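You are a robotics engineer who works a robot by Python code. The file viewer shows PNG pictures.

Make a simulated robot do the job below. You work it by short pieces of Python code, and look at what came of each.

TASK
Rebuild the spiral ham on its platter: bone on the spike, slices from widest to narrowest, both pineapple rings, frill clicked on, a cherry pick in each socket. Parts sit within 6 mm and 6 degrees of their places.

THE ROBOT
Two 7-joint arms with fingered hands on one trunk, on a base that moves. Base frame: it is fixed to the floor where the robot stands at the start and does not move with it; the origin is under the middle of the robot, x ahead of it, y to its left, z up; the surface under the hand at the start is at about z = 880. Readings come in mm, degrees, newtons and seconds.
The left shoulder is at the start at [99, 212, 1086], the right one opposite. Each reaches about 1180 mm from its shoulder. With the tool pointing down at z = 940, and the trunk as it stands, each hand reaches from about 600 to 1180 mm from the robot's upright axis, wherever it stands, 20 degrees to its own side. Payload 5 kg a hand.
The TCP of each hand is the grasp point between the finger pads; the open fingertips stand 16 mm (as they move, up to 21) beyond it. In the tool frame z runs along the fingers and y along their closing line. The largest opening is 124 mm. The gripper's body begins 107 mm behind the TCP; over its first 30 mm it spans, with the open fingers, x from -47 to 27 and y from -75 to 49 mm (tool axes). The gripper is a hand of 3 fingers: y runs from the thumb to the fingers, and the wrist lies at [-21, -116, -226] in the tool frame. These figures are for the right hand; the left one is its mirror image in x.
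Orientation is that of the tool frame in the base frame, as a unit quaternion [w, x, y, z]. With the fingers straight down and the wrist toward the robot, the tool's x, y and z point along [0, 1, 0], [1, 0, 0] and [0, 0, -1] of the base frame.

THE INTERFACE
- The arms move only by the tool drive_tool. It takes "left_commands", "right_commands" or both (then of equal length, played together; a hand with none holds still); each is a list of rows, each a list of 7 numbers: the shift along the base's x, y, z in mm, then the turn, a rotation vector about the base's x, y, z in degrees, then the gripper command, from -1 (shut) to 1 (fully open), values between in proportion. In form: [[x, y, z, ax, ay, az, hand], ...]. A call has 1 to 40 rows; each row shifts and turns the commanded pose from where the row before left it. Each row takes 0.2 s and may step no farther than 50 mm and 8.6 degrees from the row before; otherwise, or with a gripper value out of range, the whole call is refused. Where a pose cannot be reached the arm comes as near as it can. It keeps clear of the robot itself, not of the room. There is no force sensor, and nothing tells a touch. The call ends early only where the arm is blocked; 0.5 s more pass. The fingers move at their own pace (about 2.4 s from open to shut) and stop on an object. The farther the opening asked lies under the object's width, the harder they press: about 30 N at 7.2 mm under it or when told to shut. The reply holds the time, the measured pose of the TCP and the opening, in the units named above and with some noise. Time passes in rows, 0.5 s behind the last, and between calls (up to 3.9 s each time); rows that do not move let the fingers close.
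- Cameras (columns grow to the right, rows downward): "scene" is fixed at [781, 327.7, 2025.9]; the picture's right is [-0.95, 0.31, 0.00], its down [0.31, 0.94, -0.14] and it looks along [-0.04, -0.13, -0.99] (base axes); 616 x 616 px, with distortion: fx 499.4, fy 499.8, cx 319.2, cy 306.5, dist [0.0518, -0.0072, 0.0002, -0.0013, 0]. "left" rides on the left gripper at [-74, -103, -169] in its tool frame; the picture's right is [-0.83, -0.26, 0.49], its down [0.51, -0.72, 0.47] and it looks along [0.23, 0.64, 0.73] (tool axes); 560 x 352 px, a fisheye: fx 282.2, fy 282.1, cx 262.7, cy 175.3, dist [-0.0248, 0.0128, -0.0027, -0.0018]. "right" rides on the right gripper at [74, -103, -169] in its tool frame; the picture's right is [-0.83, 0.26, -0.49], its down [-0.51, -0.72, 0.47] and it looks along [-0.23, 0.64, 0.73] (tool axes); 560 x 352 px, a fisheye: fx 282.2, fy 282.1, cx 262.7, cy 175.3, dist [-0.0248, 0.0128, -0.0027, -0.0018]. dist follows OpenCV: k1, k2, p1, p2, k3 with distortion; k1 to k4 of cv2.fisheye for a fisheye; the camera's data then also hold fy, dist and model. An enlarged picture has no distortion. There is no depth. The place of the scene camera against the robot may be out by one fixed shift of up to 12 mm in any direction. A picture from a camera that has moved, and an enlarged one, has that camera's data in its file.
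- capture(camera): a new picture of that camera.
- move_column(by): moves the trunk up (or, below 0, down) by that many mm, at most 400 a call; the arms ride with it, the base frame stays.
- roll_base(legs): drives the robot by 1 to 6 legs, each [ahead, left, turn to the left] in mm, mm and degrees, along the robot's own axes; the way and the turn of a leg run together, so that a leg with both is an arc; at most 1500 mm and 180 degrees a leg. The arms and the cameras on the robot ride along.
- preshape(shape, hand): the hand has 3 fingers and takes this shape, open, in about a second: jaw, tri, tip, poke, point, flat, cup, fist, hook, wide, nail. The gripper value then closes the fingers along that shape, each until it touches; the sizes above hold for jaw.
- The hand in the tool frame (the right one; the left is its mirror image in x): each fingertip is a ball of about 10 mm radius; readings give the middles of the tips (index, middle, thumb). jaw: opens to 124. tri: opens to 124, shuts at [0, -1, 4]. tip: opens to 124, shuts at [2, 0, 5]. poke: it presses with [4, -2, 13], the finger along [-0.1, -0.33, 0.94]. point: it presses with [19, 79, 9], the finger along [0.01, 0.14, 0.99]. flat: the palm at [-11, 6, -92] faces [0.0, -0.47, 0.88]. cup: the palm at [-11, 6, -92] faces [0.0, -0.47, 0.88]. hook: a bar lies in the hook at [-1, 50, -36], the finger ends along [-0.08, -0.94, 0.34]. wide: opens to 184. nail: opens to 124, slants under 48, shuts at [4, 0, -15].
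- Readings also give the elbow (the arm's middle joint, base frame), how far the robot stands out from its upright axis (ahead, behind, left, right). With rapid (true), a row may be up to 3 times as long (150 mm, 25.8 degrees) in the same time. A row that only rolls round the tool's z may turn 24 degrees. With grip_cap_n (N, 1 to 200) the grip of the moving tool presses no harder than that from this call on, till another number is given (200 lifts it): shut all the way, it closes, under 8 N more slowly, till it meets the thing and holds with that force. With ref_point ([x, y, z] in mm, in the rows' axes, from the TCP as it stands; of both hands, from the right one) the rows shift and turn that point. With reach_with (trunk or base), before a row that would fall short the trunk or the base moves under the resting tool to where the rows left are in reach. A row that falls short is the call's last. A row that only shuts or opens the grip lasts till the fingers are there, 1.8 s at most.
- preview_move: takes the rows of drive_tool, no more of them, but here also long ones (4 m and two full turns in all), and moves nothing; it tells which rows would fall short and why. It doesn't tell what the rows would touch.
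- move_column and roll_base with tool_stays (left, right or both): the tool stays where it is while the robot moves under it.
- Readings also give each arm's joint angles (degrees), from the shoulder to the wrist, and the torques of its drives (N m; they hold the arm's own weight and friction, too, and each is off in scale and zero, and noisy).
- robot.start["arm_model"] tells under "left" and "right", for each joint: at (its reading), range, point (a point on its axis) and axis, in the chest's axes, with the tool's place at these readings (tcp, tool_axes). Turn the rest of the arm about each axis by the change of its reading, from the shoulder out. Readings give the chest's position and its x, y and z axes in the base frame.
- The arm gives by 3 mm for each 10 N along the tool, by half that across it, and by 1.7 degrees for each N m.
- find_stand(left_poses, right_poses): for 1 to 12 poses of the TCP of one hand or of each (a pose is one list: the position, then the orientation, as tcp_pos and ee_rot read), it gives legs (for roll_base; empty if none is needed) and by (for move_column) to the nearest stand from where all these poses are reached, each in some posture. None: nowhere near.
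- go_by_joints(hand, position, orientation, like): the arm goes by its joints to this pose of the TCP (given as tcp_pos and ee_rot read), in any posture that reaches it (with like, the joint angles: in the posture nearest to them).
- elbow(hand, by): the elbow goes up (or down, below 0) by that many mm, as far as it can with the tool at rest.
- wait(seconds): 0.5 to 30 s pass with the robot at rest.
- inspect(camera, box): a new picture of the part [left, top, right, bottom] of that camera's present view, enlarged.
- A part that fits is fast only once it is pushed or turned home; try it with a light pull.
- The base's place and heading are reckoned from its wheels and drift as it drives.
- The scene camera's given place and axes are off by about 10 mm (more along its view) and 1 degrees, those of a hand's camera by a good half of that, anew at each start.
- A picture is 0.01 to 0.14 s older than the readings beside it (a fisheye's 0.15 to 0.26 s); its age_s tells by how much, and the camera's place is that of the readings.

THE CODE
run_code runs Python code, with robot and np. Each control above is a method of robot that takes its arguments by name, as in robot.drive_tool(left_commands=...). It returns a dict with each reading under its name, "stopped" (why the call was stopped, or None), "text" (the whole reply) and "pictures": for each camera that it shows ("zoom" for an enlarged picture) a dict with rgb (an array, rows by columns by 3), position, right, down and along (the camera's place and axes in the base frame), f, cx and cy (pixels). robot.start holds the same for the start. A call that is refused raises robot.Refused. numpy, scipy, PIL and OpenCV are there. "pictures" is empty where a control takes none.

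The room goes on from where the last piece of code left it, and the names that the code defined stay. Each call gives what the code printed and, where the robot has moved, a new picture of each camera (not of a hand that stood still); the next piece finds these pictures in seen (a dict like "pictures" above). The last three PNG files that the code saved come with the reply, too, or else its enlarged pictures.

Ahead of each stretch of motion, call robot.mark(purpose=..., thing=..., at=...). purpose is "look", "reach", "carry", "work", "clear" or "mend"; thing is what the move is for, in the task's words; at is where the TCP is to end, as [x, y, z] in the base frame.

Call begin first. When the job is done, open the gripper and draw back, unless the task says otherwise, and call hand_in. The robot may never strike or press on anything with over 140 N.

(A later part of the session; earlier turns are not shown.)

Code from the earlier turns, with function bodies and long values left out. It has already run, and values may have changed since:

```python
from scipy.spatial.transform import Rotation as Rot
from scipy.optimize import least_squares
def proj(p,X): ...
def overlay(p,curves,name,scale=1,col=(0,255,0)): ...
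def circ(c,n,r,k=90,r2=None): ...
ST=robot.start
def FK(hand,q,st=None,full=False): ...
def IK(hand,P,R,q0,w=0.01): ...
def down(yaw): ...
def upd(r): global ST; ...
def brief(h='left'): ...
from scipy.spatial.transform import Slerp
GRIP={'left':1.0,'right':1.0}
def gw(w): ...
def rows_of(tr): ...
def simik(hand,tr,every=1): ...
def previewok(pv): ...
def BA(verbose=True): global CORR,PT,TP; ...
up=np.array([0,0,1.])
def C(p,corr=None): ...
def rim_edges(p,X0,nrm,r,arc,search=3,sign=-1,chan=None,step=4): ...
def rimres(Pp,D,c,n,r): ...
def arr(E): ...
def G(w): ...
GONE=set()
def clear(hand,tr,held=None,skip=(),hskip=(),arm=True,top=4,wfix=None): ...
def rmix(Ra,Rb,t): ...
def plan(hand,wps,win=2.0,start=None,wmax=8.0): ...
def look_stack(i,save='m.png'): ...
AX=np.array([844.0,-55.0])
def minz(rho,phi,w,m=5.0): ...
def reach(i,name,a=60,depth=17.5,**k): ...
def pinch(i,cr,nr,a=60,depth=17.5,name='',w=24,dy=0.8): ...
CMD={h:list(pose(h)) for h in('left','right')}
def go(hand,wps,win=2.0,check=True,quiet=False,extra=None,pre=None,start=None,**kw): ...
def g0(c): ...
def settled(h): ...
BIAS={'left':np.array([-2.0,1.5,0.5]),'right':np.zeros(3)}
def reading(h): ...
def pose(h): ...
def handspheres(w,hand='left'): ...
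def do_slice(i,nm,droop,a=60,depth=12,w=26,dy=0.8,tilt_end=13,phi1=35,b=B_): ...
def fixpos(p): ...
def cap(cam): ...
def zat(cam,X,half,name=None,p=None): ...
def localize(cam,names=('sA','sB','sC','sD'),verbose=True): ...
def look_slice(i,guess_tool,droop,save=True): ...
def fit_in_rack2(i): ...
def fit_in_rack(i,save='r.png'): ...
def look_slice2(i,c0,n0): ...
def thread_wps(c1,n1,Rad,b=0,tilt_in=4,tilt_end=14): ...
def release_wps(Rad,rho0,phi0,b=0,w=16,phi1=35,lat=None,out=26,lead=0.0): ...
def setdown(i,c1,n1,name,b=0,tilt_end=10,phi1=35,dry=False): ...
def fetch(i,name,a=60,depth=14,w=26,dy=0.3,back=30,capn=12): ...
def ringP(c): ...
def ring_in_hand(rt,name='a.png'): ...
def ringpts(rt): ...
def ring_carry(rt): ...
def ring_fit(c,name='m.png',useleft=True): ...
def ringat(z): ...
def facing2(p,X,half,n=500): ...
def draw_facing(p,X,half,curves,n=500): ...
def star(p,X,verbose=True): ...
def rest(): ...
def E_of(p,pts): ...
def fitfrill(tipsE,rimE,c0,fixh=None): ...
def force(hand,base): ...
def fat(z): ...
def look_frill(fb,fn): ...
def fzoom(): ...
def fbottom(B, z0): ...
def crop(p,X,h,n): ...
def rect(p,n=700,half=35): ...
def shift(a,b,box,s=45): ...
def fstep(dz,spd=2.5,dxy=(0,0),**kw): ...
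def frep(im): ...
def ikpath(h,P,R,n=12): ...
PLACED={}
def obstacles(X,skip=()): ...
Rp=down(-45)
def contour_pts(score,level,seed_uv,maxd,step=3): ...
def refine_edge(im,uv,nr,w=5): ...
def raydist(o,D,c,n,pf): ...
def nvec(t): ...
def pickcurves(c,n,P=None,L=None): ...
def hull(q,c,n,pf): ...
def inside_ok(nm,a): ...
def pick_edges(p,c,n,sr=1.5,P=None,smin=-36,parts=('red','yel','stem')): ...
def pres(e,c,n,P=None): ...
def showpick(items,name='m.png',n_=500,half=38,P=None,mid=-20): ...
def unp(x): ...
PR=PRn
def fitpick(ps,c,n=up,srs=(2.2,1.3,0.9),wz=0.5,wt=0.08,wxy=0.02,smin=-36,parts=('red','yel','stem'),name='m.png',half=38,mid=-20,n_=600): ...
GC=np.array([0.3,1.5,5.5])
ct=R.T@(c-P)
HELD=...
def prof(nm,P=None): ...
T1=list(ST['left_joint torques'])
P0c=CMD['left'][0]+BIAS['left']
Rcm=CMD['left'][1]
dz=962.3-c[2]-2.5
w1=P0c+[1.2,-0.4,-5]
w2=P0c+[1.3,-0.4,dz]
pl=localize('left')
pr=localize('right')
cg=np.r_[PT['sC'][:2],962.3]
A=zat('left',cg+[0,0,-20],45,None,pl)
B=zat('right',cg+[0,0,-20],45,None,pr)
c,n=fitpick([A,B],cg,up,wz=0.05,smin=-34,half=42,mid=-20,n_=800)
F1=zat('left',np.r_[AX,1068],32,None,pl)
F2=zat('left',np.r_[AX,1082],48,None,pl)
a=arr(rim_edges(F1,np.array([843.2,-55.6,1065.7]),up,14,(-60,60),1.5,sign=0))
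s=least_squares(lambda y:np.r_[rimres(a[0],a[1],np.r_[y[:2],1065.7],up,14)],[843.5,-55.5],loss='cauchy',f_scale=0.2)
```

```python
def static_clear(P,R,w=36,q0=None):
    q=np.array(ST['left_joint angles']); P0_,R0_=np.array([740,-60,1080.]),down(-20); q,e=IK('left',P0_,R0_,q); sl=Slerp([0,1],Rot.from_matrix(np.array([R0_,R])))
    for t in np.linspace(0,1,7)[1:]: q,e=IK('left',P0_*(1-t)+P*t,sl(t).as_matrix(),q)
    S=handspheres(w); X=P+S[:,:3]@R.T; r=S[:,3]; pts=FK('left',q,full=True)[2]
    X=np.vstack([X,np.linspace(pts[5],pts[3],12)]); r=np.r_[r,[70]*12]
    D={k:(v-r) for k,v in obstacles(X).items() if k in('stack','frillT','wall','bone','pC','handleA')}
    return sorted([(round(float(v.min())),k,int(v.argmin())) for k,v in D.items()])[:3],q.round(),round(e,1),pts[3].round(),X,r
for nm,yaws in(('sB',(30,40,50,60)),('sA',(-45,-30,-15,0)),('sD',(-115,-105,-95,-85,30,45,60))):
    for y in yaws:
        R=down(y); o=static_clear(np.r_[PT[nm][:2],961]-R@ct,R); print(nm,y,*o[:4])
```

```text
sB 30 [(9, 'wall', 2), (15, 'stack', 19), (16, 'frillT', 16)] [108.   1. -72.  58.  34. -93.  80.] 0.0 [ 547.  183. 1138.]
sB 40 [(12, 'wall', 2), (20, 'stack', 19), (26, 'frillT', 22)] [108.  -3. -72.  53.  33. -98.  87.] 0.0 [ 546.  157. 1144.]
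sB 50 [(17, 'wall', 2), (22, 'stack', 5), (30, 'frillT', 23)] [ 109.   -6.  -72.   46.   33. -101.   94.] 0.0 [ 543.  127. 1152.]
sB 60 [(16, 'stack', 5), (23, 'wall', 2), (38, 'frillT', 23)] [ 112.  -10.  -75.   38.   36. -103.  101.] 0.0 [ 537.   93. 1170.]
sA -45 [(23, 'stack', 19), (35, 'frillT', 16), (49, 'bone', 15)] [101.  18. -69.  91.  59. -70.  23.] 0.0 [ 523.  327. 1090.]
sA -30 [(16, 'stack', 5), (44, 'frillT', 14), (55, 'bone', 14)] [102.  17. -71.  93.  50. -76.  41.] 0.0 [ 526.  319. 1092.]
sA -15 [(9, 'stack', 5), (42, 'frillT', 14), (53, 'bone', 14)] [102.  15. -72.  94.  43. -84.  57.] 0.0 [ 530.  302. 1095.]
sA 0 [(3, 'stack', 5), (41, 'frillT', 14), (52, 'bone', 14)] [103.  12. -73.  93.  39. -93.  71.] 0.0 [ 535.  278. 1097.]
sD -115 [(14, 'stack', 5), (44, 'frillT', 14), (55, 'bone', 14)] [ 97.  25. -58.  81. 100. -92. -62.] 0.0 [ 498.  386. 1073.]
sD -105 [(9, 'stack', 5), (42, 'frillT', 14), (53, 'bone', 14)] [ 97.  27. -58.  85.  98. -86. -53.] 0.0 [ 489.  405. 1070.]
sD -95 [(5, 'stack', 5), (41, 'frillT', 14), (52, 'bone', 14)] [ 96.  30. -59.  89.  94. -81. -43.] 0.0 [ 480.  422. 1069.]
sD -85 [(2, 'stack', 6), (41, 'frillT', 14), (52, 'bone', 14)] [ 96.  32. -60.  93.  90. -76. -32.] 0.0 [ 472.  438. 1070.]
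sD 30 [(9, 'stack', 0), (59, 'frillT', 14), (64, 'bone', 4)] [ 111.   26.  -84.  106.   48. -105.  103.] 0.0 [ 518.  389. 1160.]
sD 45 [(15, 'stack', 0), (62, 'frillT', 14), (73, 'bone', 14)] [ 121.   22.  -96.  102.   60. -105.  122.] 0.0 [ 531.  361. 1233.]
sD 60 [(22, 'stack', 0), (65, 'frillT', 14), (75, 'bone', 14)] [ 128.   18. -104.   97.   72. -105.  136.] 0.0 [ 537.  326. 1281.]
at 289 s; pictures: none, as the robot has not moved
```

```python
YAW={'sB':48,'sA':-45,'sD':-118}
LS={n:static_clear(np.r_[PT[n][:2],995]-down(y)@ct,down(y),10)[4:] for n,y in YAW.items()}
Pr0,Rr0=pose('right'); pr0=cap('right')
def vcam(P,R):
    q=dict(C(pr0)); T=R@Rr0.T
    q['position']=P+T@(q['position']-Pr0)
    for k in('right','down','along'): q[k]=T@q[k]
    return q
def segd(a,b,X):
    t=np.clip((X-a)@(b-a)/((b-a)@(b-a)),0,1); return np.linalg.norm(X-a-t[:,None]*(b-a),axis=1)
for P,y in(([718,-404,1100],15),([718,-404,1100],30),([700,-400,1120],20),([740,-400,1120],35),([720,-420,1140],25)):
    P=np.array(P,float);R=down(y);q=vcam(P,R); S=handspheres(124,'right'); Xo=P+S[:,:3]@R.T; ro=S[:,3].copy(); ro[18]=-99
    qq,e,el=ikpath('right',P,R); print(P,y,'cam',q['position'].round(),qq.round(),el.round())
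    for n in YAW:
        X,r=LS[n]; T=PT[n]+[0,0,12]; Ls=np.linspace(q['position'],T,150)
        print('   ',n,np.ravel(proj(q,T)).round(),'left',(segd(q['position'],T,X)-r).min().round(),'own',(segd(q['position'],T,Xo)-ro).min().round(),'stack',obstacles(Ls)['stack'].min().round(),'hands',((np.linalg.norm(X[:,None]-Xo[None],axis=2)-S[:,3]).min(1)-r).min().round())
```

```text
[ 718. -404. 1100.] 15 cam [ 591. -362. 1272.] [ 83.  65. -30. 108.  72. -83.  16.] [ 267. -639. 1117.]
    sB [164.  64.] left 24.0 own 44.0 stack 26.0 hands 133.0
    sA [110. 115.] left 25.0 own 44.0 stack 27.0 hands 164.0
    sD [41. 70.] left 26.0 own 44.0 stack 27.0 hands 316.0
[ 718. -404. 1100.] 30 cam [ 584. -396. 1272.] [ 82.  64. -28. 104.  81. -83.  -1.] [ 273. -634. 1110.]
    sB [211.  74.] left 25.0 own 44.0 stack 26.0 hands 120.0
    sA [150. 107.] left 26.0 own 44.0 stack 27.0 hands 148.0
    sD [96. 54.] left 29.0 own 44.0 stack 27.0 hands 297.0
[ 700. -400. 1120.] 20 cam [ 569. -369. 1292.] [ 83.  66. -28. 109.  77. -85.  12.] [ 262. -642. 1122.]
    sB [185.  73.] left 24.0 own 44.0 stack 26.0 hands 124.0
    sA [132. 117.] left 25.0 own 44.0 stack 27.0 hands 161.0
    sD [69. 69.] left 26.0 own 44.0 stack 27.0 hands 306.0
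[ 740. -400. 1120.] 35 cam [ 606. -404. 1292.] [ 86.  60. -29.  99.  82. -87.  -7.] [ 307. -617. 1110.]
    sB [214.  89.] left 23.0 own 44.0 stack 27.0 hands 99.0
    sA [150. 120.] left 23.0 own 44.0 stack 27.0 hands 142.0
    sD [102.  62.] left 26.0 own 44.0 stack 27.0 hands 292.0
[ 720. -420. 1140.] 25 cam [ 587. -400. 1312.] [ 86.  64. -28. 103.  80. -87.   3.] [ 282. -633. 1124.]
    sB [184.  79.] left 23.0 own 44.0 stack 27.0 hands 126.0
    sA [128. 118.] left 23.0 own 44.0 stack 27.0 hands 177.0
    sD [73. 69.] left 25.0 own 44.0 stack 27.0 hands 323.0
at 289 s; pictures: none, as the robot has not moved
```

```python
def go2(wl,wr,startl=None,**kw):
    rl=rows_of(plan('left',wl,start=startl)); rr=rows_of(plan('right',wr)); n=max(len(rl),len(rr))
    rl+=[[0]*6+[rl[-1][6]]]*(n-len(rl)); rr+=[[0]*6+[rr[-1][6]]]*(n-len(rr))
    pv=robot.preview_move(left_commands=rl,right_commands=rr)
    if not previewok(pv): print(pv['text']); raise RuntimeError('not in reach')
    r=upd(robot.drive_tool(left_commands=rl,right_commands=rr,**kw))
    for h,rows in(('left',rl),('right',rr)):
        GRIP[h]=rows[-1][6]
        for w in rows: CMD[h]=[CMD[h][0]+w[:3],Rot.from_rotvec(np.radians(w[3:6])).as_matrix()@CMD[h][1]]
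        brief(h)
    if r['stopped']: print(r['text']); raise RuntimeError('stopped')
def release(w=32):
    robot.mark(purpose='clear',thing='cherry pick',at=[float(v) for v in pose('left')[0]])
    go('left',[],pre=[G(w)],quiet=True)
def look_pick(k,lean=(1.5,-0.4)):
    A=zat('left',PT['ch%d'%k]+[0,0,-12],55,None)
    c,n=fitpick([A],np.r_[PT['ch%d'%k][:2]+[0.8,1.0],950.8],nvec(lean),srs=(2.6,1.5,0.9),wz=1.0,wt=0.3); return c,n
hov=PT['ch1']+[-0.5,1.8,0]-Rp@GC+[0,0,32]
P,R=pose('left')
wl=[(P+[0,0,40],None,gw(32),14),(P+[-20,10,70],None,gw(32),25),([800,80,1060],None,gw(46),42),([690,125,1060],rmix(R,Rp,0.5),gw(46),48),(hov+[25,-14,35],Rp,gw(46),42),(hov,Rp,gw(46),18)]
GRIP['left']=gw(32); tr=plan('left',wl); cl=clear('left',tr,top=5); GRIP['left']=-1; assert cl>2
wr=[([720,-400,1120],down(25),1,20)]
release(32)
robot.mark(purpose='reach',thing='cherry pick',at=[float(v) for v in hov])
go2(wl,wr); rest()
c,n=look_pick(1)
S_=zat('scene',np.r_[AX,960],160,None,localize('scene')); overlay(S_,[],'b.png',1.5)
```

```text
18 rows; clear: [('pC', 5.8, 'row', 2, 'pt', 0), ('stack', 19.6, 'row', 1, 'pt', 0), ('ch1', 20.8, 'row', 18, 'pt', 0), ('ch2', 20.8, 'row', 18, 'pt', 19), ('sockets', 32.8, 'row', 1, 'pt', 19)] ikerr 0.0 j6min -76
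  bias [-3.8  0.2 -4.1]
t 294.9 stopped None left [523.8 239.2 992.5] z [0.003, -0.003, -1.0] y [0.704, -0.71, 0.004] w 46.7
  q [85.8, 80.6, -55.7, 137.9, 80.6, -58.5, 12.2] elbow [174.7, 680.7, 1179.5] chest [57.2, -0.6, 1229.1] base [1.5, 0.2, -0.1]
t 294.9 stopped None right [ 720.3 -399.9 1119.9] z [-0.003, 0.007, -1.0] y [0.909, 0.417, 0.0] w 123.9
  q [84.4, 63.6, -28.9, 104.7, 78.4, -84.8, 5.3] elbow [284.3, -634.0, 1117.8] chest [57.2, -0.6, 1229.1] base [1.5, 0.2, -0.1]
pick [525.2 238.3 950.8] lean [ 2.1 -0.5] edges [[81, 35, 4]] med 0.06
scene tied to ['sA', 'sB', 'sD'] [0.01, 0.01, -0.03, 0.0, -0.04, 0.02] res 0.08
at 295 s; pictures: scene, right, left, m.png, b.png
```

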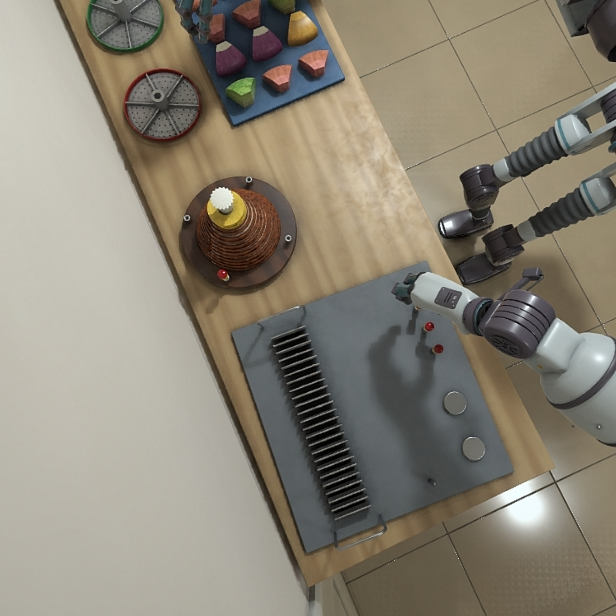

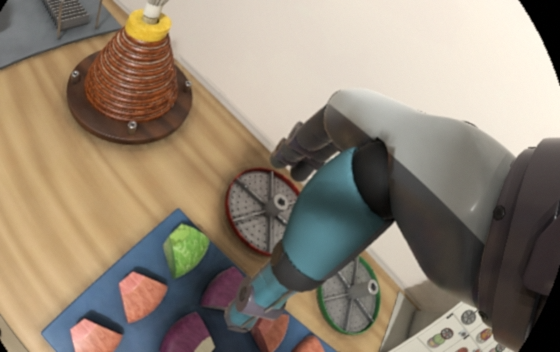

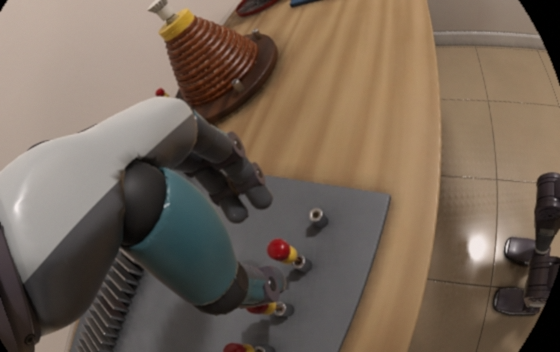

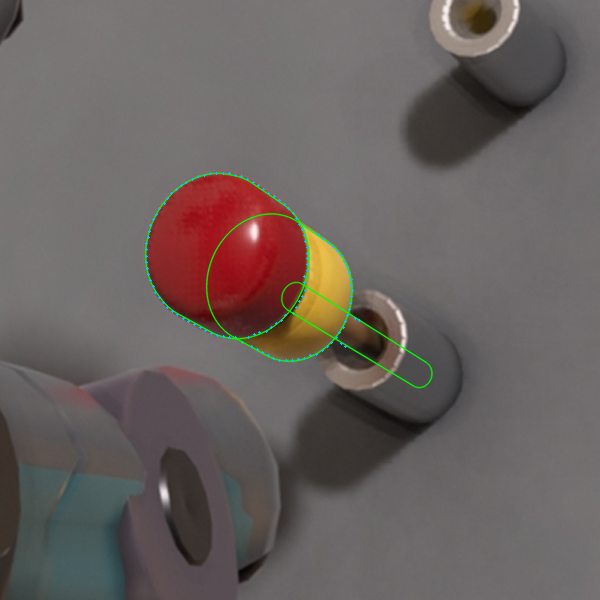

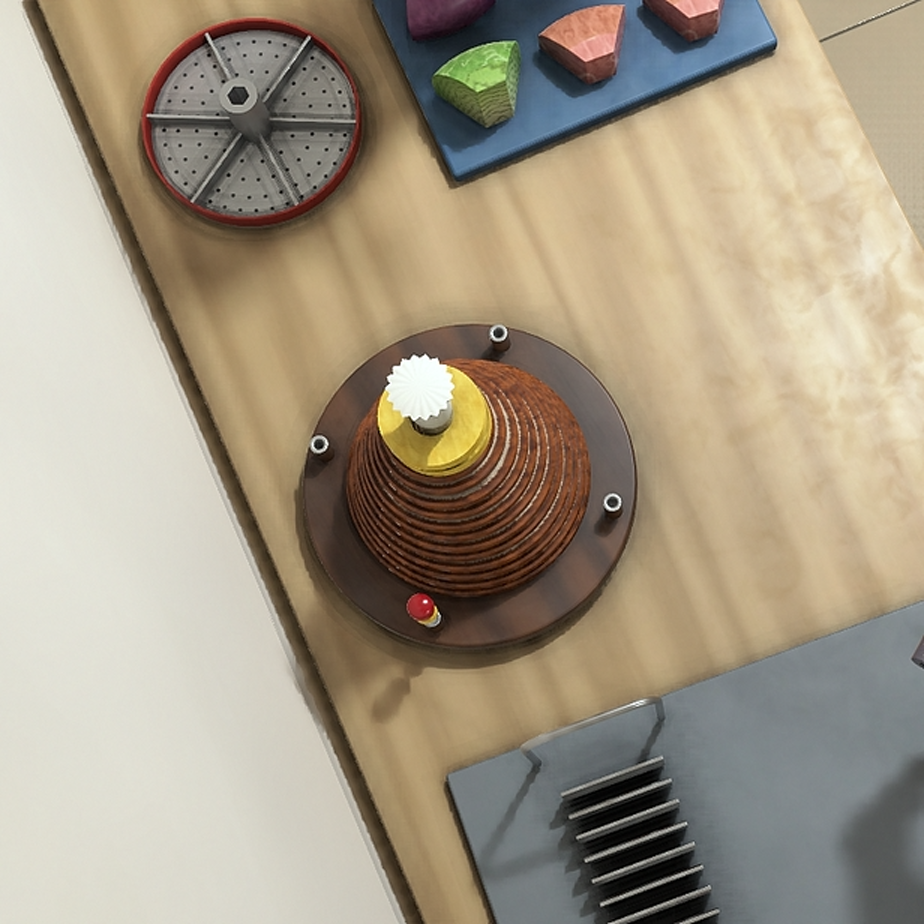

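```python
GC=np.array([0.1,1.3,5.5])
def grasp_pick(k,c,n):
    global ct
    cu=c-n*48+up*48; tgt=cu-Rp@GC
    wps=[(tgt+[0,0,20],Rp,gw(46),12),(tgt,Rp,gw(36),10)]
    tr=plan('left',wps); assert clear('left',tr,top=3)>2
    robot.mark(purpose='reach',thing='cherry pick',at=[float(v) for v in tgt])
    go('left',wps,extra=[[0,0,0,0,0,0,-1]],grip_cap_n=10,quiet=True); rest()
    print(ST['left_fingertips'],ST['left_gripper_width'])
    A=zat('left',cu+[0,0,-15],45,None); c,n=fitpick([A],cu,wz=1.0,wt=0.3); P,R=pose('left'); ct=R.T@(c-P); print('in tool',ct); GONE.add('ch%d'%k)
grasp_pick(1,c,n)
Rb=down(48); hovB=PT['sB']+[0,0,73]-Rb@ct
P,R=pose('left')
wps=[(P+[0,0,38],None,-1,10),(P+[18,-20,70],None,-1,25),([665,10,1050],down(-15),-1,45),([740,-135,1055],down(12),-1,45),([830,-195,1055],down(35),-1,40),([910,-165,1045],Rb,-1,32),(hovB+[-3,-7,22],Rb,-1,24),(hovB,Rb,-1,12)]
tr=plan('left',wps); cl=clear('left',tr[3:],held=HELD,top=8,wfix=10); simik('left',tr,3)
print(robot.preview_move(left_commands=rows_of(tr))['text'])
```

```text
6 rows; clear: [('ch1', 5.6, 'row', 4, 'pt', 0), ('ch2', 12.7, 'row', 4, 'pt', 10), ('table', 47.4, 'row', 6, 'pt', 19)] ikerr 0.0 j6min -58
  bias [-2.5  0.9  0.3]
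[[-13.6, 12.4, 4.7], [13.1, 11.5, 5.1], [-0.5, -16.2, 3.0]] 8.1
pick [522.3 238.4 950.8] lean [ 0.1 -0.9] edges [[58, 20, 3]] med 0.05
in tool [-1.   1.   5.7]
24 rows; clear: [('held-sockets', 12.7, 'row', 24, 'pt', 20), ('ch2', 19.4, 'row', 1, 'pt', 19), ('wall', 21.5, 'row', 24, 'pt', 2), ('held-table', 22.8, 'row', 1, 'pt', 20), ('held-stack', 24.9, 'row', 24, 'pt', 20), ('stack', 30.1, 'row', 24, 'pt', 5), ('held-ch2', 32.0, 'row', 1, 'pt', 11), ('other hand', 33.2, 'row', 16, 'pt', 18)] ikerr 0.0 j6min -105
0 [522.3 239.9 956.5] -1 [ 82.5  80.5 -57.4 137.3  76.7 -55.9  12.5] 0.0 elb [ 174.2  677.9 1170.8]
3 [522.3 239.9 976.1] -1.0 [ 84.2  80.5 -56.1 137.4  79.1 -57.7  12.4] 0.0 elb [ 175.4  678.  1174.7]
6 [ 534.7  225.5 1014.7] -1.0 [ 88.5  76.8 -53.9 136.4  81.8 -63.5  14.5] 0.0 elb [ 204.1  670.3 1168.8]
9 [ 594.2  129.2 1036.7] -1.0 [ 95.9  57.3 -57.4 132.8  66.8 -78.8  38.8] 0.0 elb [ 343.9  597.4 1127.6]
12 [ 660.9   15.9 1048.8] -1.0 [102.1  36.9 -63.7 122.8  53.7 -93.4  59.5] 0.0 elb [ 464.3  472.9 1120.5]
15 [ 722.4 -100.7 1053.8] -1.0 [ 107.8   17.8  -70.3  105.7   45.6 -105.1   79.4] 0.0 elb [ 534.5  324.9 1143.7]
18 [ 805.1 -178.  1055. ] -1.0 [ 118.3    3.1  -82.    79.5   51.1 -105.2   97.2] 0.0 elb [ 554.3  201.8 1221.4]
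21 [ 892.7 -170.7 1046.8] -1.0 [ 119.7   -5.9  -83.9   54.5   50.7 -103.6   99.1] 0.0 elb [ 546.7  126.5 1231.8]
24 [ 936.1 -123.5 1024.1] -1.0 [118.6  -4.9 -84.9  48.1  49.7 -99.6  96.4] 0.0 elb [ 548.3  134.5 1222.4]
27 [ 941.9 -112.4 1002.7] -1.0 [117.3  -4.  -85.4  48.3  49.1 -98.1  96.6] 0.0 elb [ 549.3  142.  1211. ]
every row is in reach
left fingertips at the last pose, as now bent (base frame): [[960.0, -112.0, 995.0], [939.0, -96.0, 996.0], [930.0, -125.0, 998.0]]
at 299 s; pictures: scene, left, m.png
```

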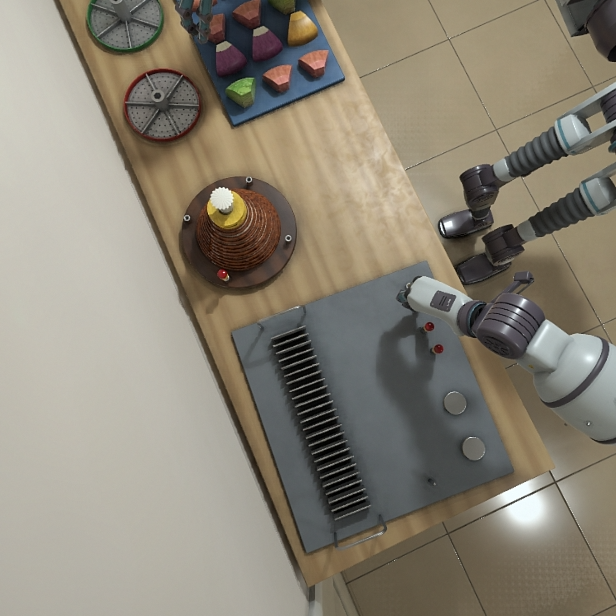

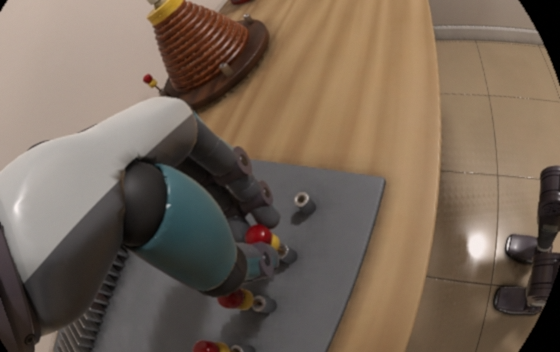

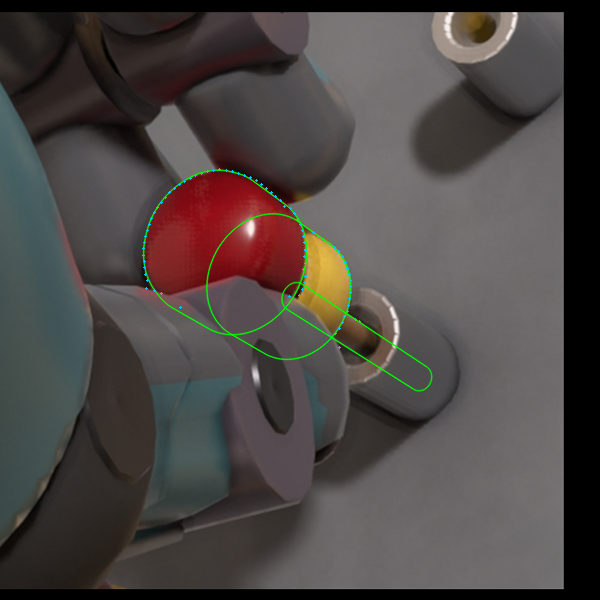

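```python
wps=[(P+[0,0,38],None,-1,10),(P+[18,-20,70],None,-1,25),([670,15,1050],down(-18),-1,45),([750,-125,1055],down(8),-1,45),([835,-180,1055],down(30),-1,38),([910,-158,1045],down(46),-1,30),(hovB+[-3,-7,22],Rb,-1,24),(hovB,Rb,-1,12)]
tr=plan('left',wps); cl=clear('left',tr[3:],held=HELD,top=9,wfix=10); assert cl>10
robot.mark(purpose='carry',thing='cherry pick',at=[float(v) for v in hovB-[0,0,34]])
go('left',wps); rest()
print(ST['left_fingertips'],ST['left_gripper_width'])
def look_held(sn,cg,n=up,smin=-48,free=None,**kw):
    free=free or [s for s in('sA','sB','sC','sD') if 'p'+s[1] not in PLACED]
    pl=localize('left',free); pr=localize('right',free)
    A=zat('left',cg+[0,0,-33],50,None,pl); B=zat('right',cg+[0,0,-33],45,None,pr)
    c,n=fitpick([A,B],cg,n,wz=0.1,smin=smin,half=48,mid=-30,n_=800); tip=c-n*PR['L']; print('tip - socket',tip-PT[sn])
    overlay(A,[circ(PT[sn],up,7)],'a.png',1.3); overlay(B,[circ(PT[sn],up,7)],'b.png',1.3)
    return c,n
P,R=pose('left'); c,n=look_held('sB',P+R@ct); print('in tool',R.T@(c-P))
```

```text
23 rows; clear: [('held-sockets', 12.7, 'row', 23, 'pt', 20), ('ch2', 19.6, 'row', 1, 'pt', 19), ('wall', 21.5, 'row', 23, 'pt', 2), ('held-table', 23.3, 'row', 1, 'pt', 20), ('held-stack', 24.9, 'row', 23, 'pt', 20), ('frillT', 27.0, 'row', 13, 'pt', 7), ('stack', 28.7, 'row', 14, 'pt', 6), ('held-ch2', 32.0, 'row', 1, 'pt', 11), ('held-platter', 34.5, 'row', 23, 'pt', 20)] ikerr 0.0 j6min -105
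26 rows
t 304.3 stopped None left [ 942.2 -111.9 1002.1] z [-0.007, 0.003, -1.0] y [0.676, 0.737, -0.003] w 7.5
  q [118.1, -4.0, -88.2, 48.1, 52.0, -97.0, 96.8] elbow [551.2, 140.8, 1217.7] chest [57.4, -0.3, 1231.7] base [1.5, 0.2, -0.1]
  bias [-2.1  1.4 -0.3]
[[-11.6, 12.5, 5.3], [12.4, 11.6, 5.3], [-0.5, -16.2, 3.0]] 7.5
left tied to ['sB'] [-0.09, -0.08, 0.04, 0.46, -0.45, 0.08] res 0.03
right tied to ['sB', 'sD'] [0.02, -0.23, -0.06, 0.47, -0.07, 0.38] res 0.03
pick [ 944.  -112.   995.9] lean [1.7 0.2] edges [[54, 19, 24], [15, 8, 60]] med 0.08
tip - socket [-1.1  0.  12.4]
in tool [-1.4  1.1  6.1]
at 305 s; pictures: scene, left, m.png, a.png, b.png
```

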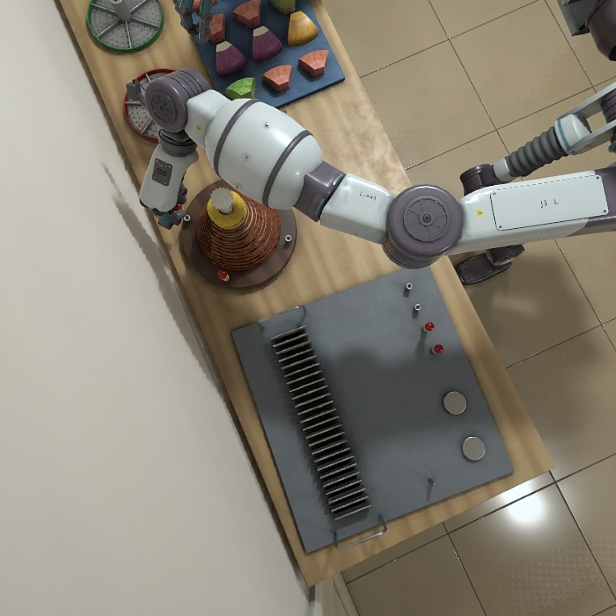

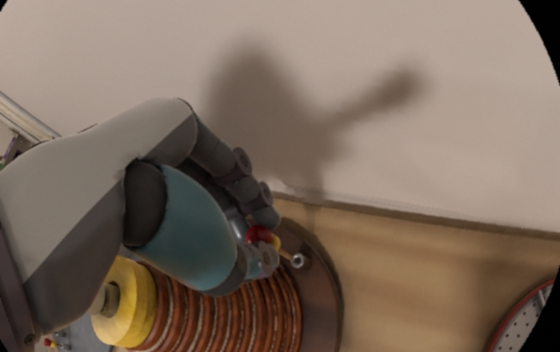

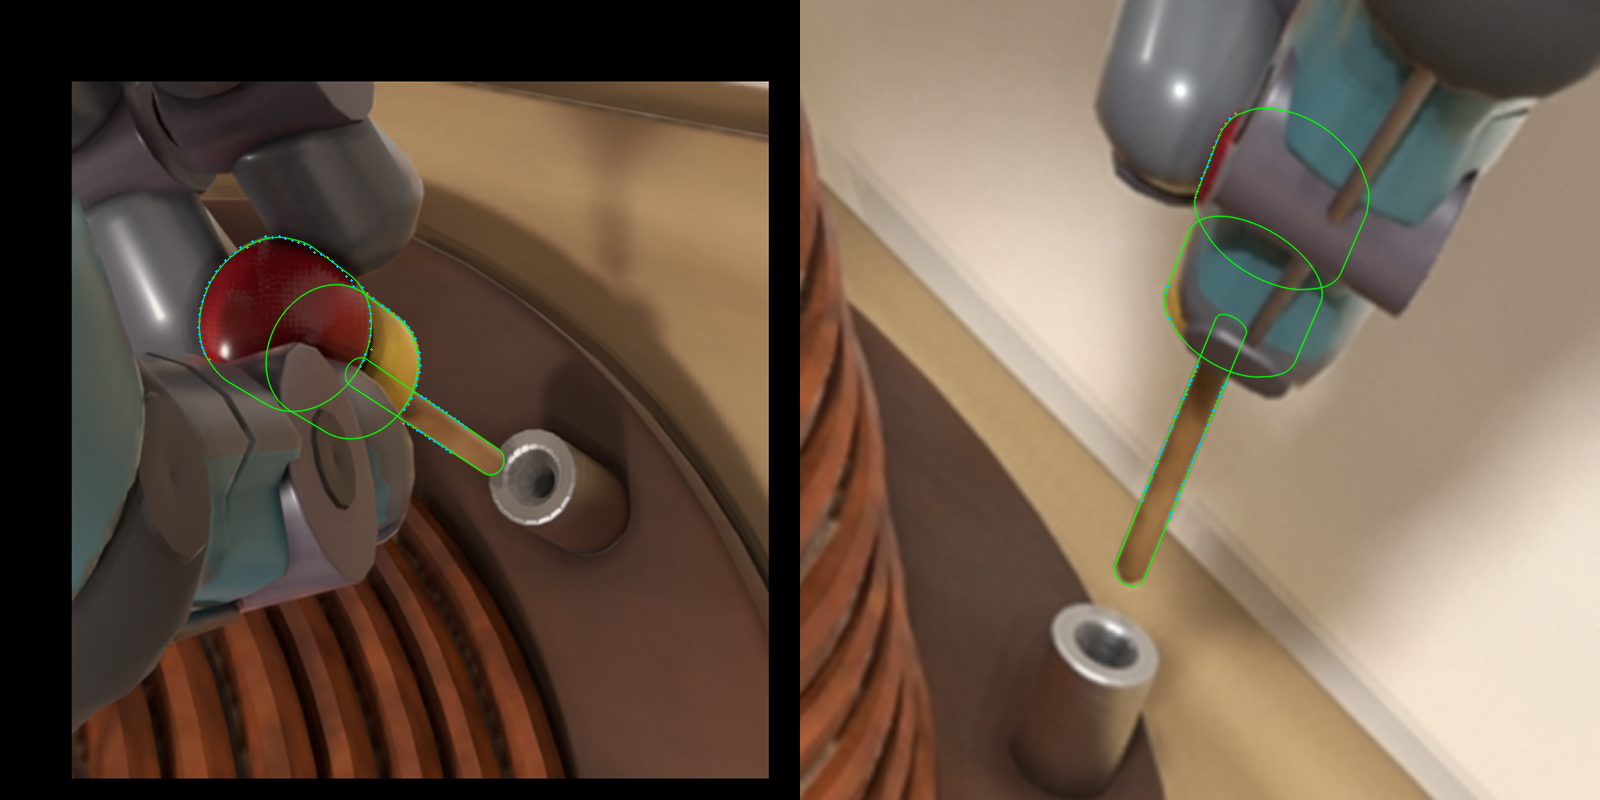

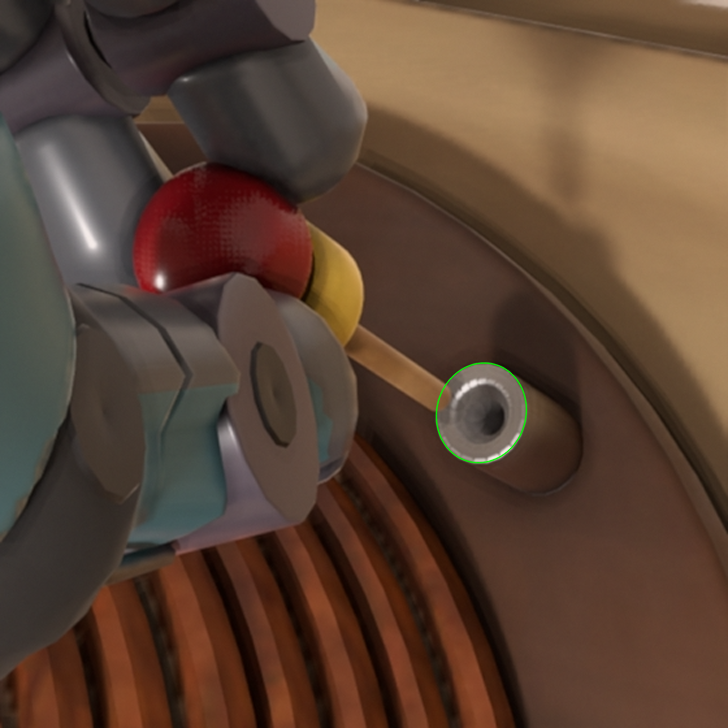

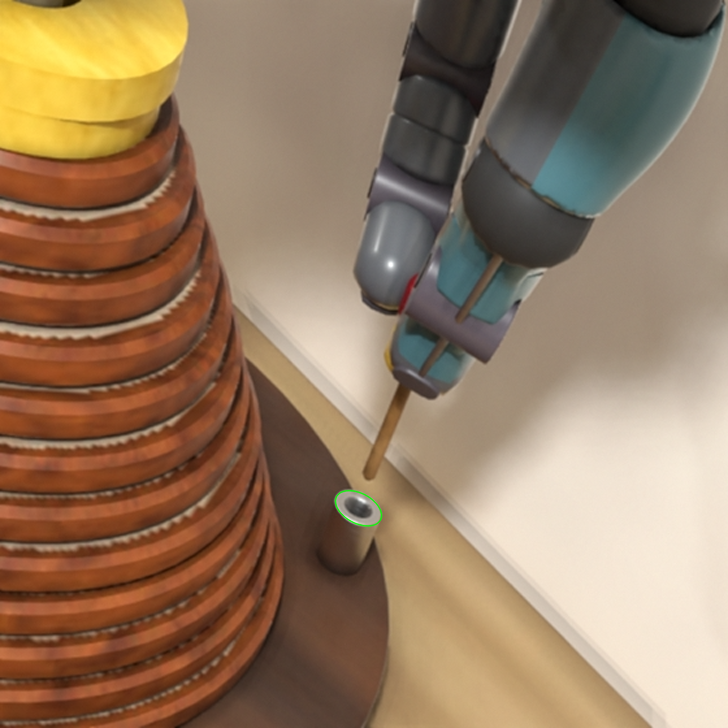

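```python
def insert(sn,c,n,zend=959.3):
    global T1
    P0c=CMD['left'][0]+BIAS['left']; Rcm=CMD['left'][1]; P,R=pose('left')
    ax=np.cross(n,up); dR=Rot.from_rotvec(ax).as_matrix(); c2=P+dR@(c-P); d=PT[sn][:2]-c2[:2]
    w1=P0c+[d[0],d[1],-5]; w2=P0c+[d[0],d[1],zend-c2[2]]; print('shift',d,'turn',np.degrees(ax))
    robot.mark(purpose='work',thing='cherry pick',at=[float(v) for v in w2]); T1=list(ST['left_joint torques'])
    go('left',[(w1,dR@Rcm,-1,2.5),(w2,None,-1,4.5)],start=(P0c,Rcm),win=1.5,quiet=True)
    print('F',force('left',T1),reading('left')[0],w2,ST['left_fingertips'])
def look_in(sn):
    free=[s for s in('sA','sB','sC','sD') if 'p'+s[1] not in PLACED]
    pl=localize('left',free); pr=localize('right',free); cg=np.r_[PT[sn][:2],961.0]
    A=zat('left',cg+[0,0,-20],45,None,pl); B=zat('right',cg+[0,0,-20],45,None,pr)
    c,n=fitpick([A,B],cg,up,wz=0.05,smin=-34,half=42,mid=-20,n_=800); print('tip',c-n*PR['L']-PT[sn]); return c,n
insert('sB',c,n); c,n=look_in('sB')
```

```text
shift [-0.8 -0.3] turn [ 0.2 -1.7  0. ]
  bias [-2.3  1.4  0.9]
F [-0.9 -0.2  6.7] [ 940.7 -112.1  967.6] [ 941.4 -112.2  966.2] [[-11.6, 12.5, 5.3], [12.4, 11.6, 5.3], [-0.6, -15.8, 2.6]]
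left tied to [] [0.0, 0.0, 0.0, 0.0, 0.0, 0.0] res None
right tied to ['sB', 'sD'] [-0.05, -0.2, 0.05, 0.33, -0.06, 0.27] res 0.05
pick [ 942.  -113.8  962.6] lean [-1.  -0.8] edges [[53, 18, 2], [18, 2, 18]] med 0.08
tip [ -0.4  -0.7 -20.9]
at 307 s; pictures: scene, left, m.png
```

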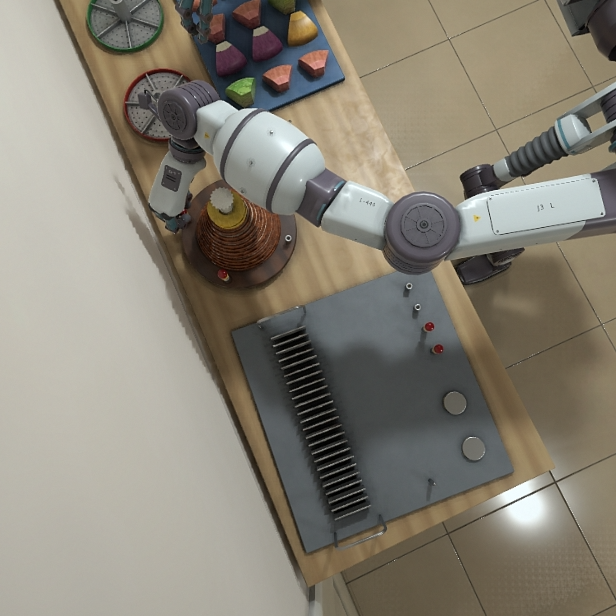

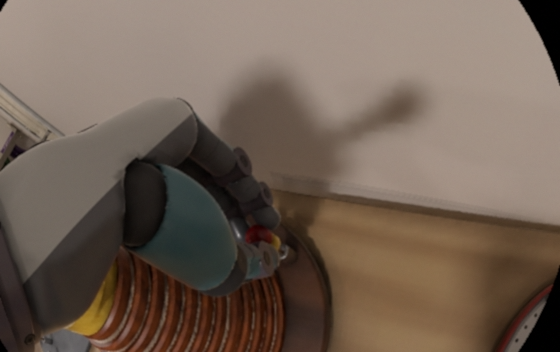

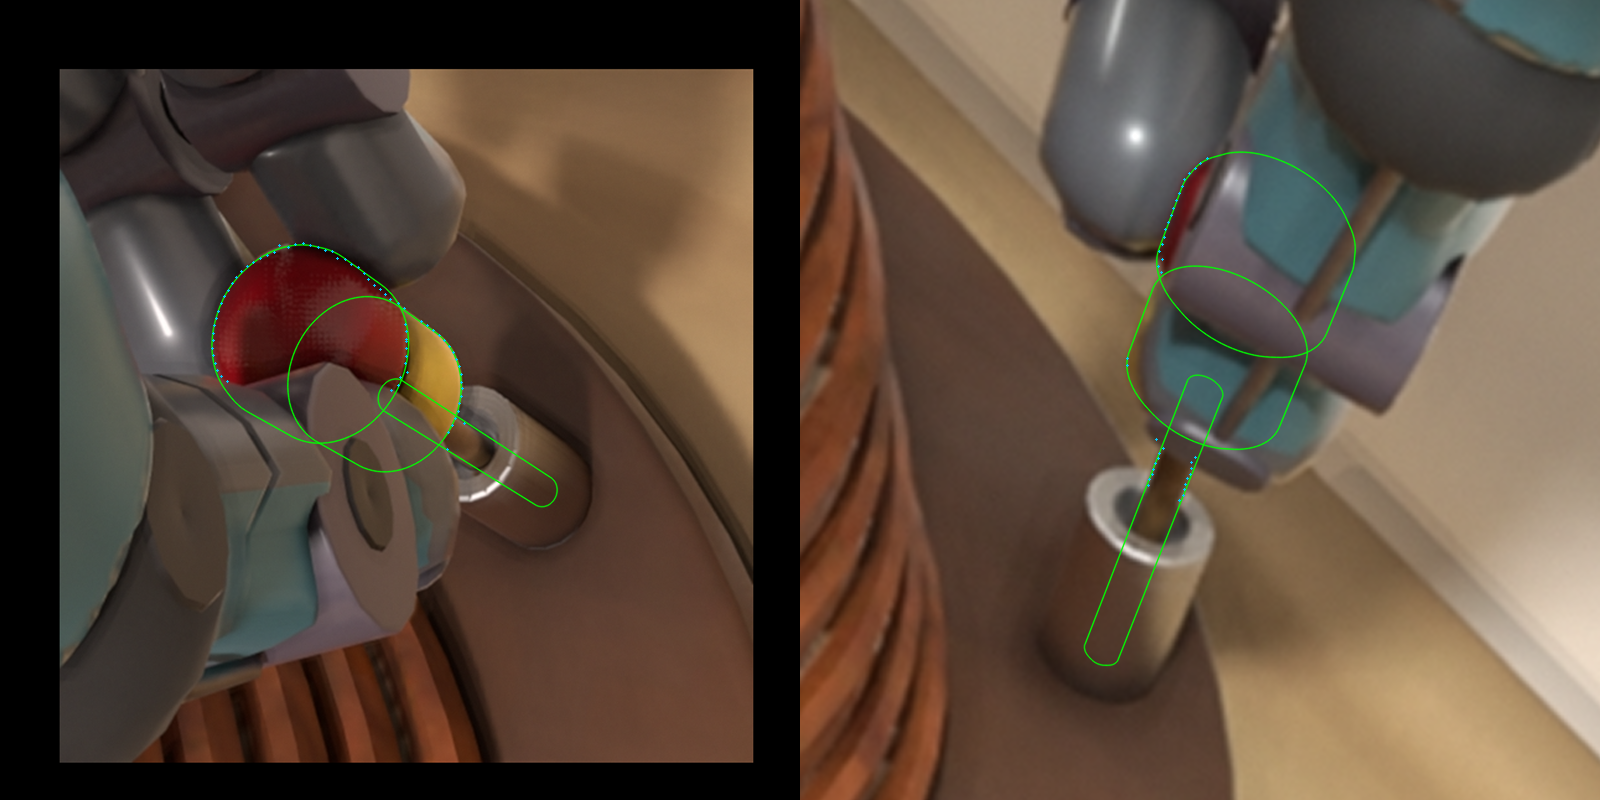

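```python
PLACED['pB']=np.r_[PT['sB'][:2],961.5]
hov=PT['ch2']+[-0.9,2.3,0]-Rp@GC+[0,0,32]
P,R=CMD['left'][0]+BIAS['left'],CMD['left'][1]
wl=[(P+[0,0,40],None,gw(30),14),(P+[-10,-18,68],None,gw(30),24),([900,-168,1050],down(44),gw(30),32),([830,-185,1055],down(28),gw(30),40),([740,-125,1058],down(6),gw(30),46),([650,40,1055],down(-22),gw(46),48),(hov+[22,-42,40],Rp,gw(46),46),(hov+[0,0,12],Rp,gw(46),28),(hov,Rp,gw(46),14)]
GRIP['left']=gw(30); tr=plan('left',wl,start=(P,R)); cl=clear('left',tr,top=7); GRIP['left']=-1; assert cl>2
release(30)
robot.mark(purpose='reach',thing='cherry pick',at=[float(v) for v in hov])
go('left',wl,start=(P,R)); rest()
c,n=look_pick(2,(1.9,0.1))
S_=zat('scene',np.r_[AX,960],160,None,localize('scene',['sA','sD'])); overlay(S_,[],'b.png',1.5)
```

```text
25 rows; clear: [('pB', 5.1, 'row', 1, 'pt', 0), ('wall', 19.1, 'row', 1, 'pt', 2), ('stack', 20.1, 'row', 1, 'pt', 5), ('ch2', 20.5, 'row', 25, 'pt', 0), ('ch3', 20.5, 'row', 25, 'pt', 19), ('frillT', 28.6, 'row', 13, 'pt', 7), ('sockets', 30.4, 'row', 1, 'pt', 19)] ikerr 0.0 j6min -101
  bias [-2.3  1.1 -0.4]
25 rows
t 314.1 stopped None left [520.7 289.9 987.8] z [0.006, 0.0, -1.0] y [0.705, -0.709, 0.004] w 46.1
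  q [108.7, 87.9, -81.3, 135.5, 87.0, -52.3, 3.0] elbow [129.9, 693.2, 1217.6] chest [58.6, -1.3, 1229.5] base [1.5, 0.2, -0.1]
  bias [-1.8  1.5  0.1]
pick [522.7 288.3 950.8] lean [ 1.9 -0.1] edges [[81, 36, 4]] med 0.07
scene tied to ['sA', 'sD'] [0.01, 0.0, -0.01, -0.04, -0.04, 0.1] res 0.05
at 315 s; pictures: scene, left, m.png, b.png
```

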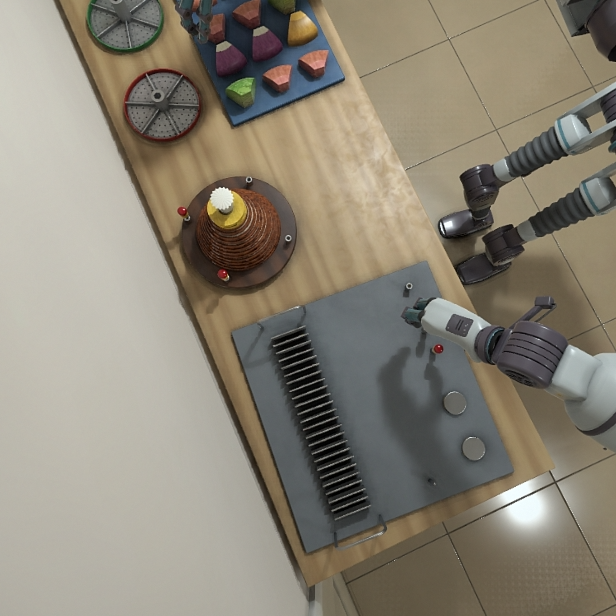

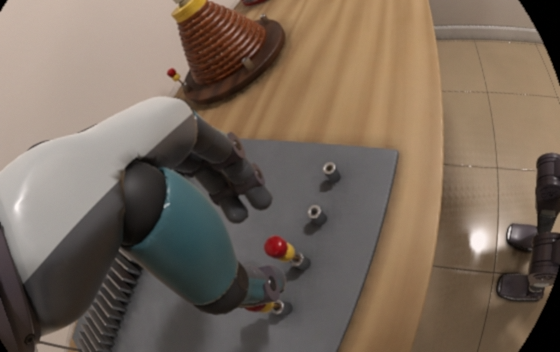

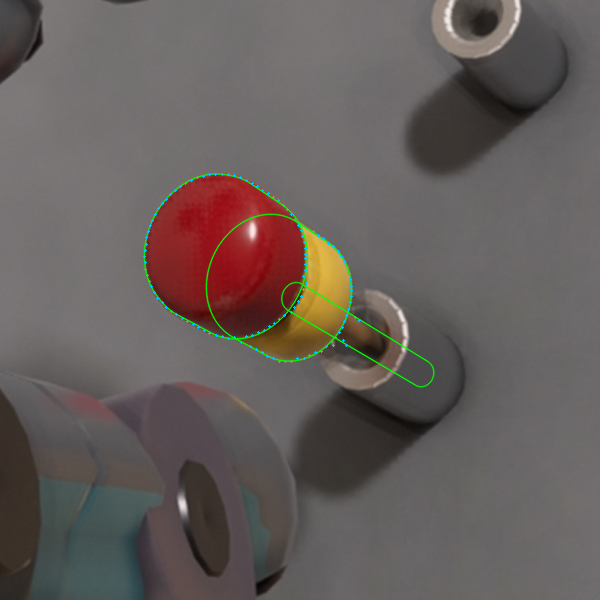

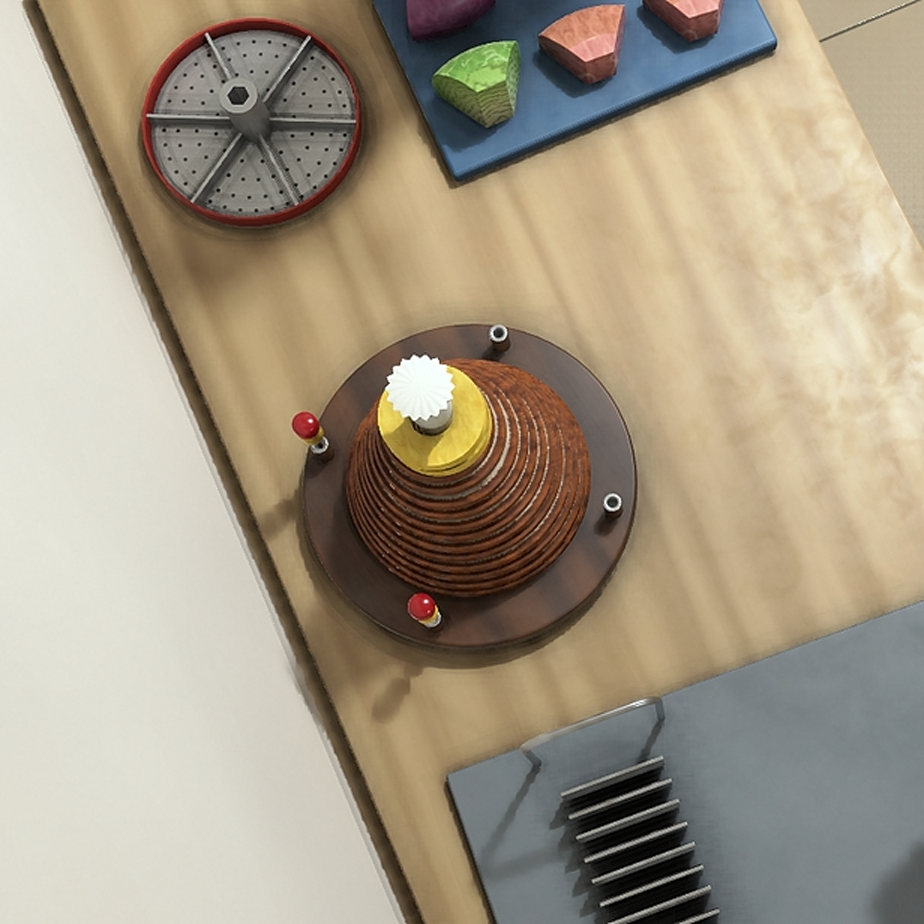

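```python
GC=np.array([-0.4,1.2,5.5])
grasp_pick(2,c,n)
ft=np.array(ST['left_fingertips']); assert 5<ST['left_gripper_width']<13 and np.linalg.norm(ct-[-0.5,1,5.8])<2.5 and abs(ft[0,1]-ft[1,1])<4
Ra=down(-45); hovA=PT['sA']+[0,0,73]-Ra@ct
P,R=pose('left')
wps=[(P+[0,0,38],None,-1,10),(P+[15,-24,68],None,-1,25),([700,-30,1042],Ra,-1,47),(hovA+[-14,14,26],Ra,-1,38),(hovA+[0,0,10],Ra,-1,20),(hovA,Ra,-1,12)]
tr=plan('left',wps); cl=clear('left',tr[3:],held=HELD,top=7,wfix=10); simik('left',tr,6); assert cl>10
robot.mark(purpose='carry',thing='cherry pick',at=[float(v) for v in hovA-[0,0,34]])
go('left',wps); rest()
print(ST['left_fingertips'],ST['left_gripper_width'])
P,R=pose('left'); c,n=look_held('sA',P+R@ct); print('in tool',R.T@(c-P))
```

```text
5 rows; clear: [('ch2', 6.1, 'row', 4, 'pt', 0), ('ch3', 12.8, 'row', 4, 'pt', 10), ('table', 47.3, 'row', 5, 'pt', 19)] ikerr 0.0 j6min -52
  bias [-2.5  1.  -0.3]
[[-12.2, 13.1, 4.9], [13.4, 14.9, 4.5], [0.0, -15.2, 2.3]] 8.9
pick [522.2 288.5 950.7] lean [2.1 0.3] edges [[51, 17, 5]] med 0.04
in tool [1.2 2.1 5.3]
18 rows; clear: [('held-sockets', 12.3, 'row', 18, 'pt', 20), ('ch3', 19.8, 'row', 1, 'pt', 19), ('held-table', 21.8, 'row', 1, 'pt', 20), ('held-stack', 26.3, 'row', 18, 'pt', 20), ('stack', 31.5, 'row', 14, 'pt', 5), ('held-ch3', 32.6, 'row', 1, 'pt', 8), ('held-platter', 34.0, 'row', 18, 'pt', 20)] ikerr 0.0 j6min -65
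0 [519.8 289.1 956. ] -1 [105.7  87.9 -82.8 135.2  84.2 -49.1   2.6] 0.0 elb [ 128.8  687.2 1212.4]
6 [ 529.2  273.9 1011.6] -1.0 [110.2  85.5 -78.7 135.   88.7 -55.5   5.1] 0.0 elb [ 149.4  684.5 1216.1]
12 [ 651.5   56.6 1036.7] -1.0 [114.8  50.4 -79.9 121.5  74.8 -64.2  28.8] 0.0 elb [ 408.4  556.2 1204.3]
18 [ 770.8 -138.2 1024.4] -1.0 [115.8  22.9 -82.7  94.6  70.4 -63.5  29.7] 0.0 elb [ 530.6  363.6 1201.9]
21 [ 784.3 -153.6 1002.2] -1.0 [114.5  20.6 -83.5  91.4  69.3 -61.9  28.9] 0.0 elb [ 535.6  345.7 1190.8]
21 rows
t 322.4 stopped None left [ 784.4 -153.5 1002.4] z [-0.003, -0.003, -1.0] y [0.709, -0.705, 0.0] w 7.0
  q [116.1, 20.7, -85.9, 91.4, 70.3, -60.2, 30.0] elbow [536.0, 346.1, 1201.6] chest [58.6, -1.2, 1229.2] base [1.5, 0.2, -0.1]
  bias [-2.5  1.1 -0. ]
[[-12.2, 12.0, 5.2], [12.1, 15.3, 5.9], [0.2, -14.9, 3.7]] 7.0
left tied to ['sA'] [-0.11, -0.1, 0.04, 0.54, -0.56, 0.12] res 0.04
right tied to ['sA', 'sD'] [0.05, -0.17, -0.02, 0.66, 0.24, 0.13] res 0.07
pick [ 787.3 -154.6  995.4] lean [1.8 0.6] edges [[49, 18, 22], [54, 26, 43]] med 0.17
tip - socket [-1.3 -1.  12.1]
in tool [1.2 2.9 7. ]
at 323 s; pictures: scene, left, m.png, a.png, b.png
```

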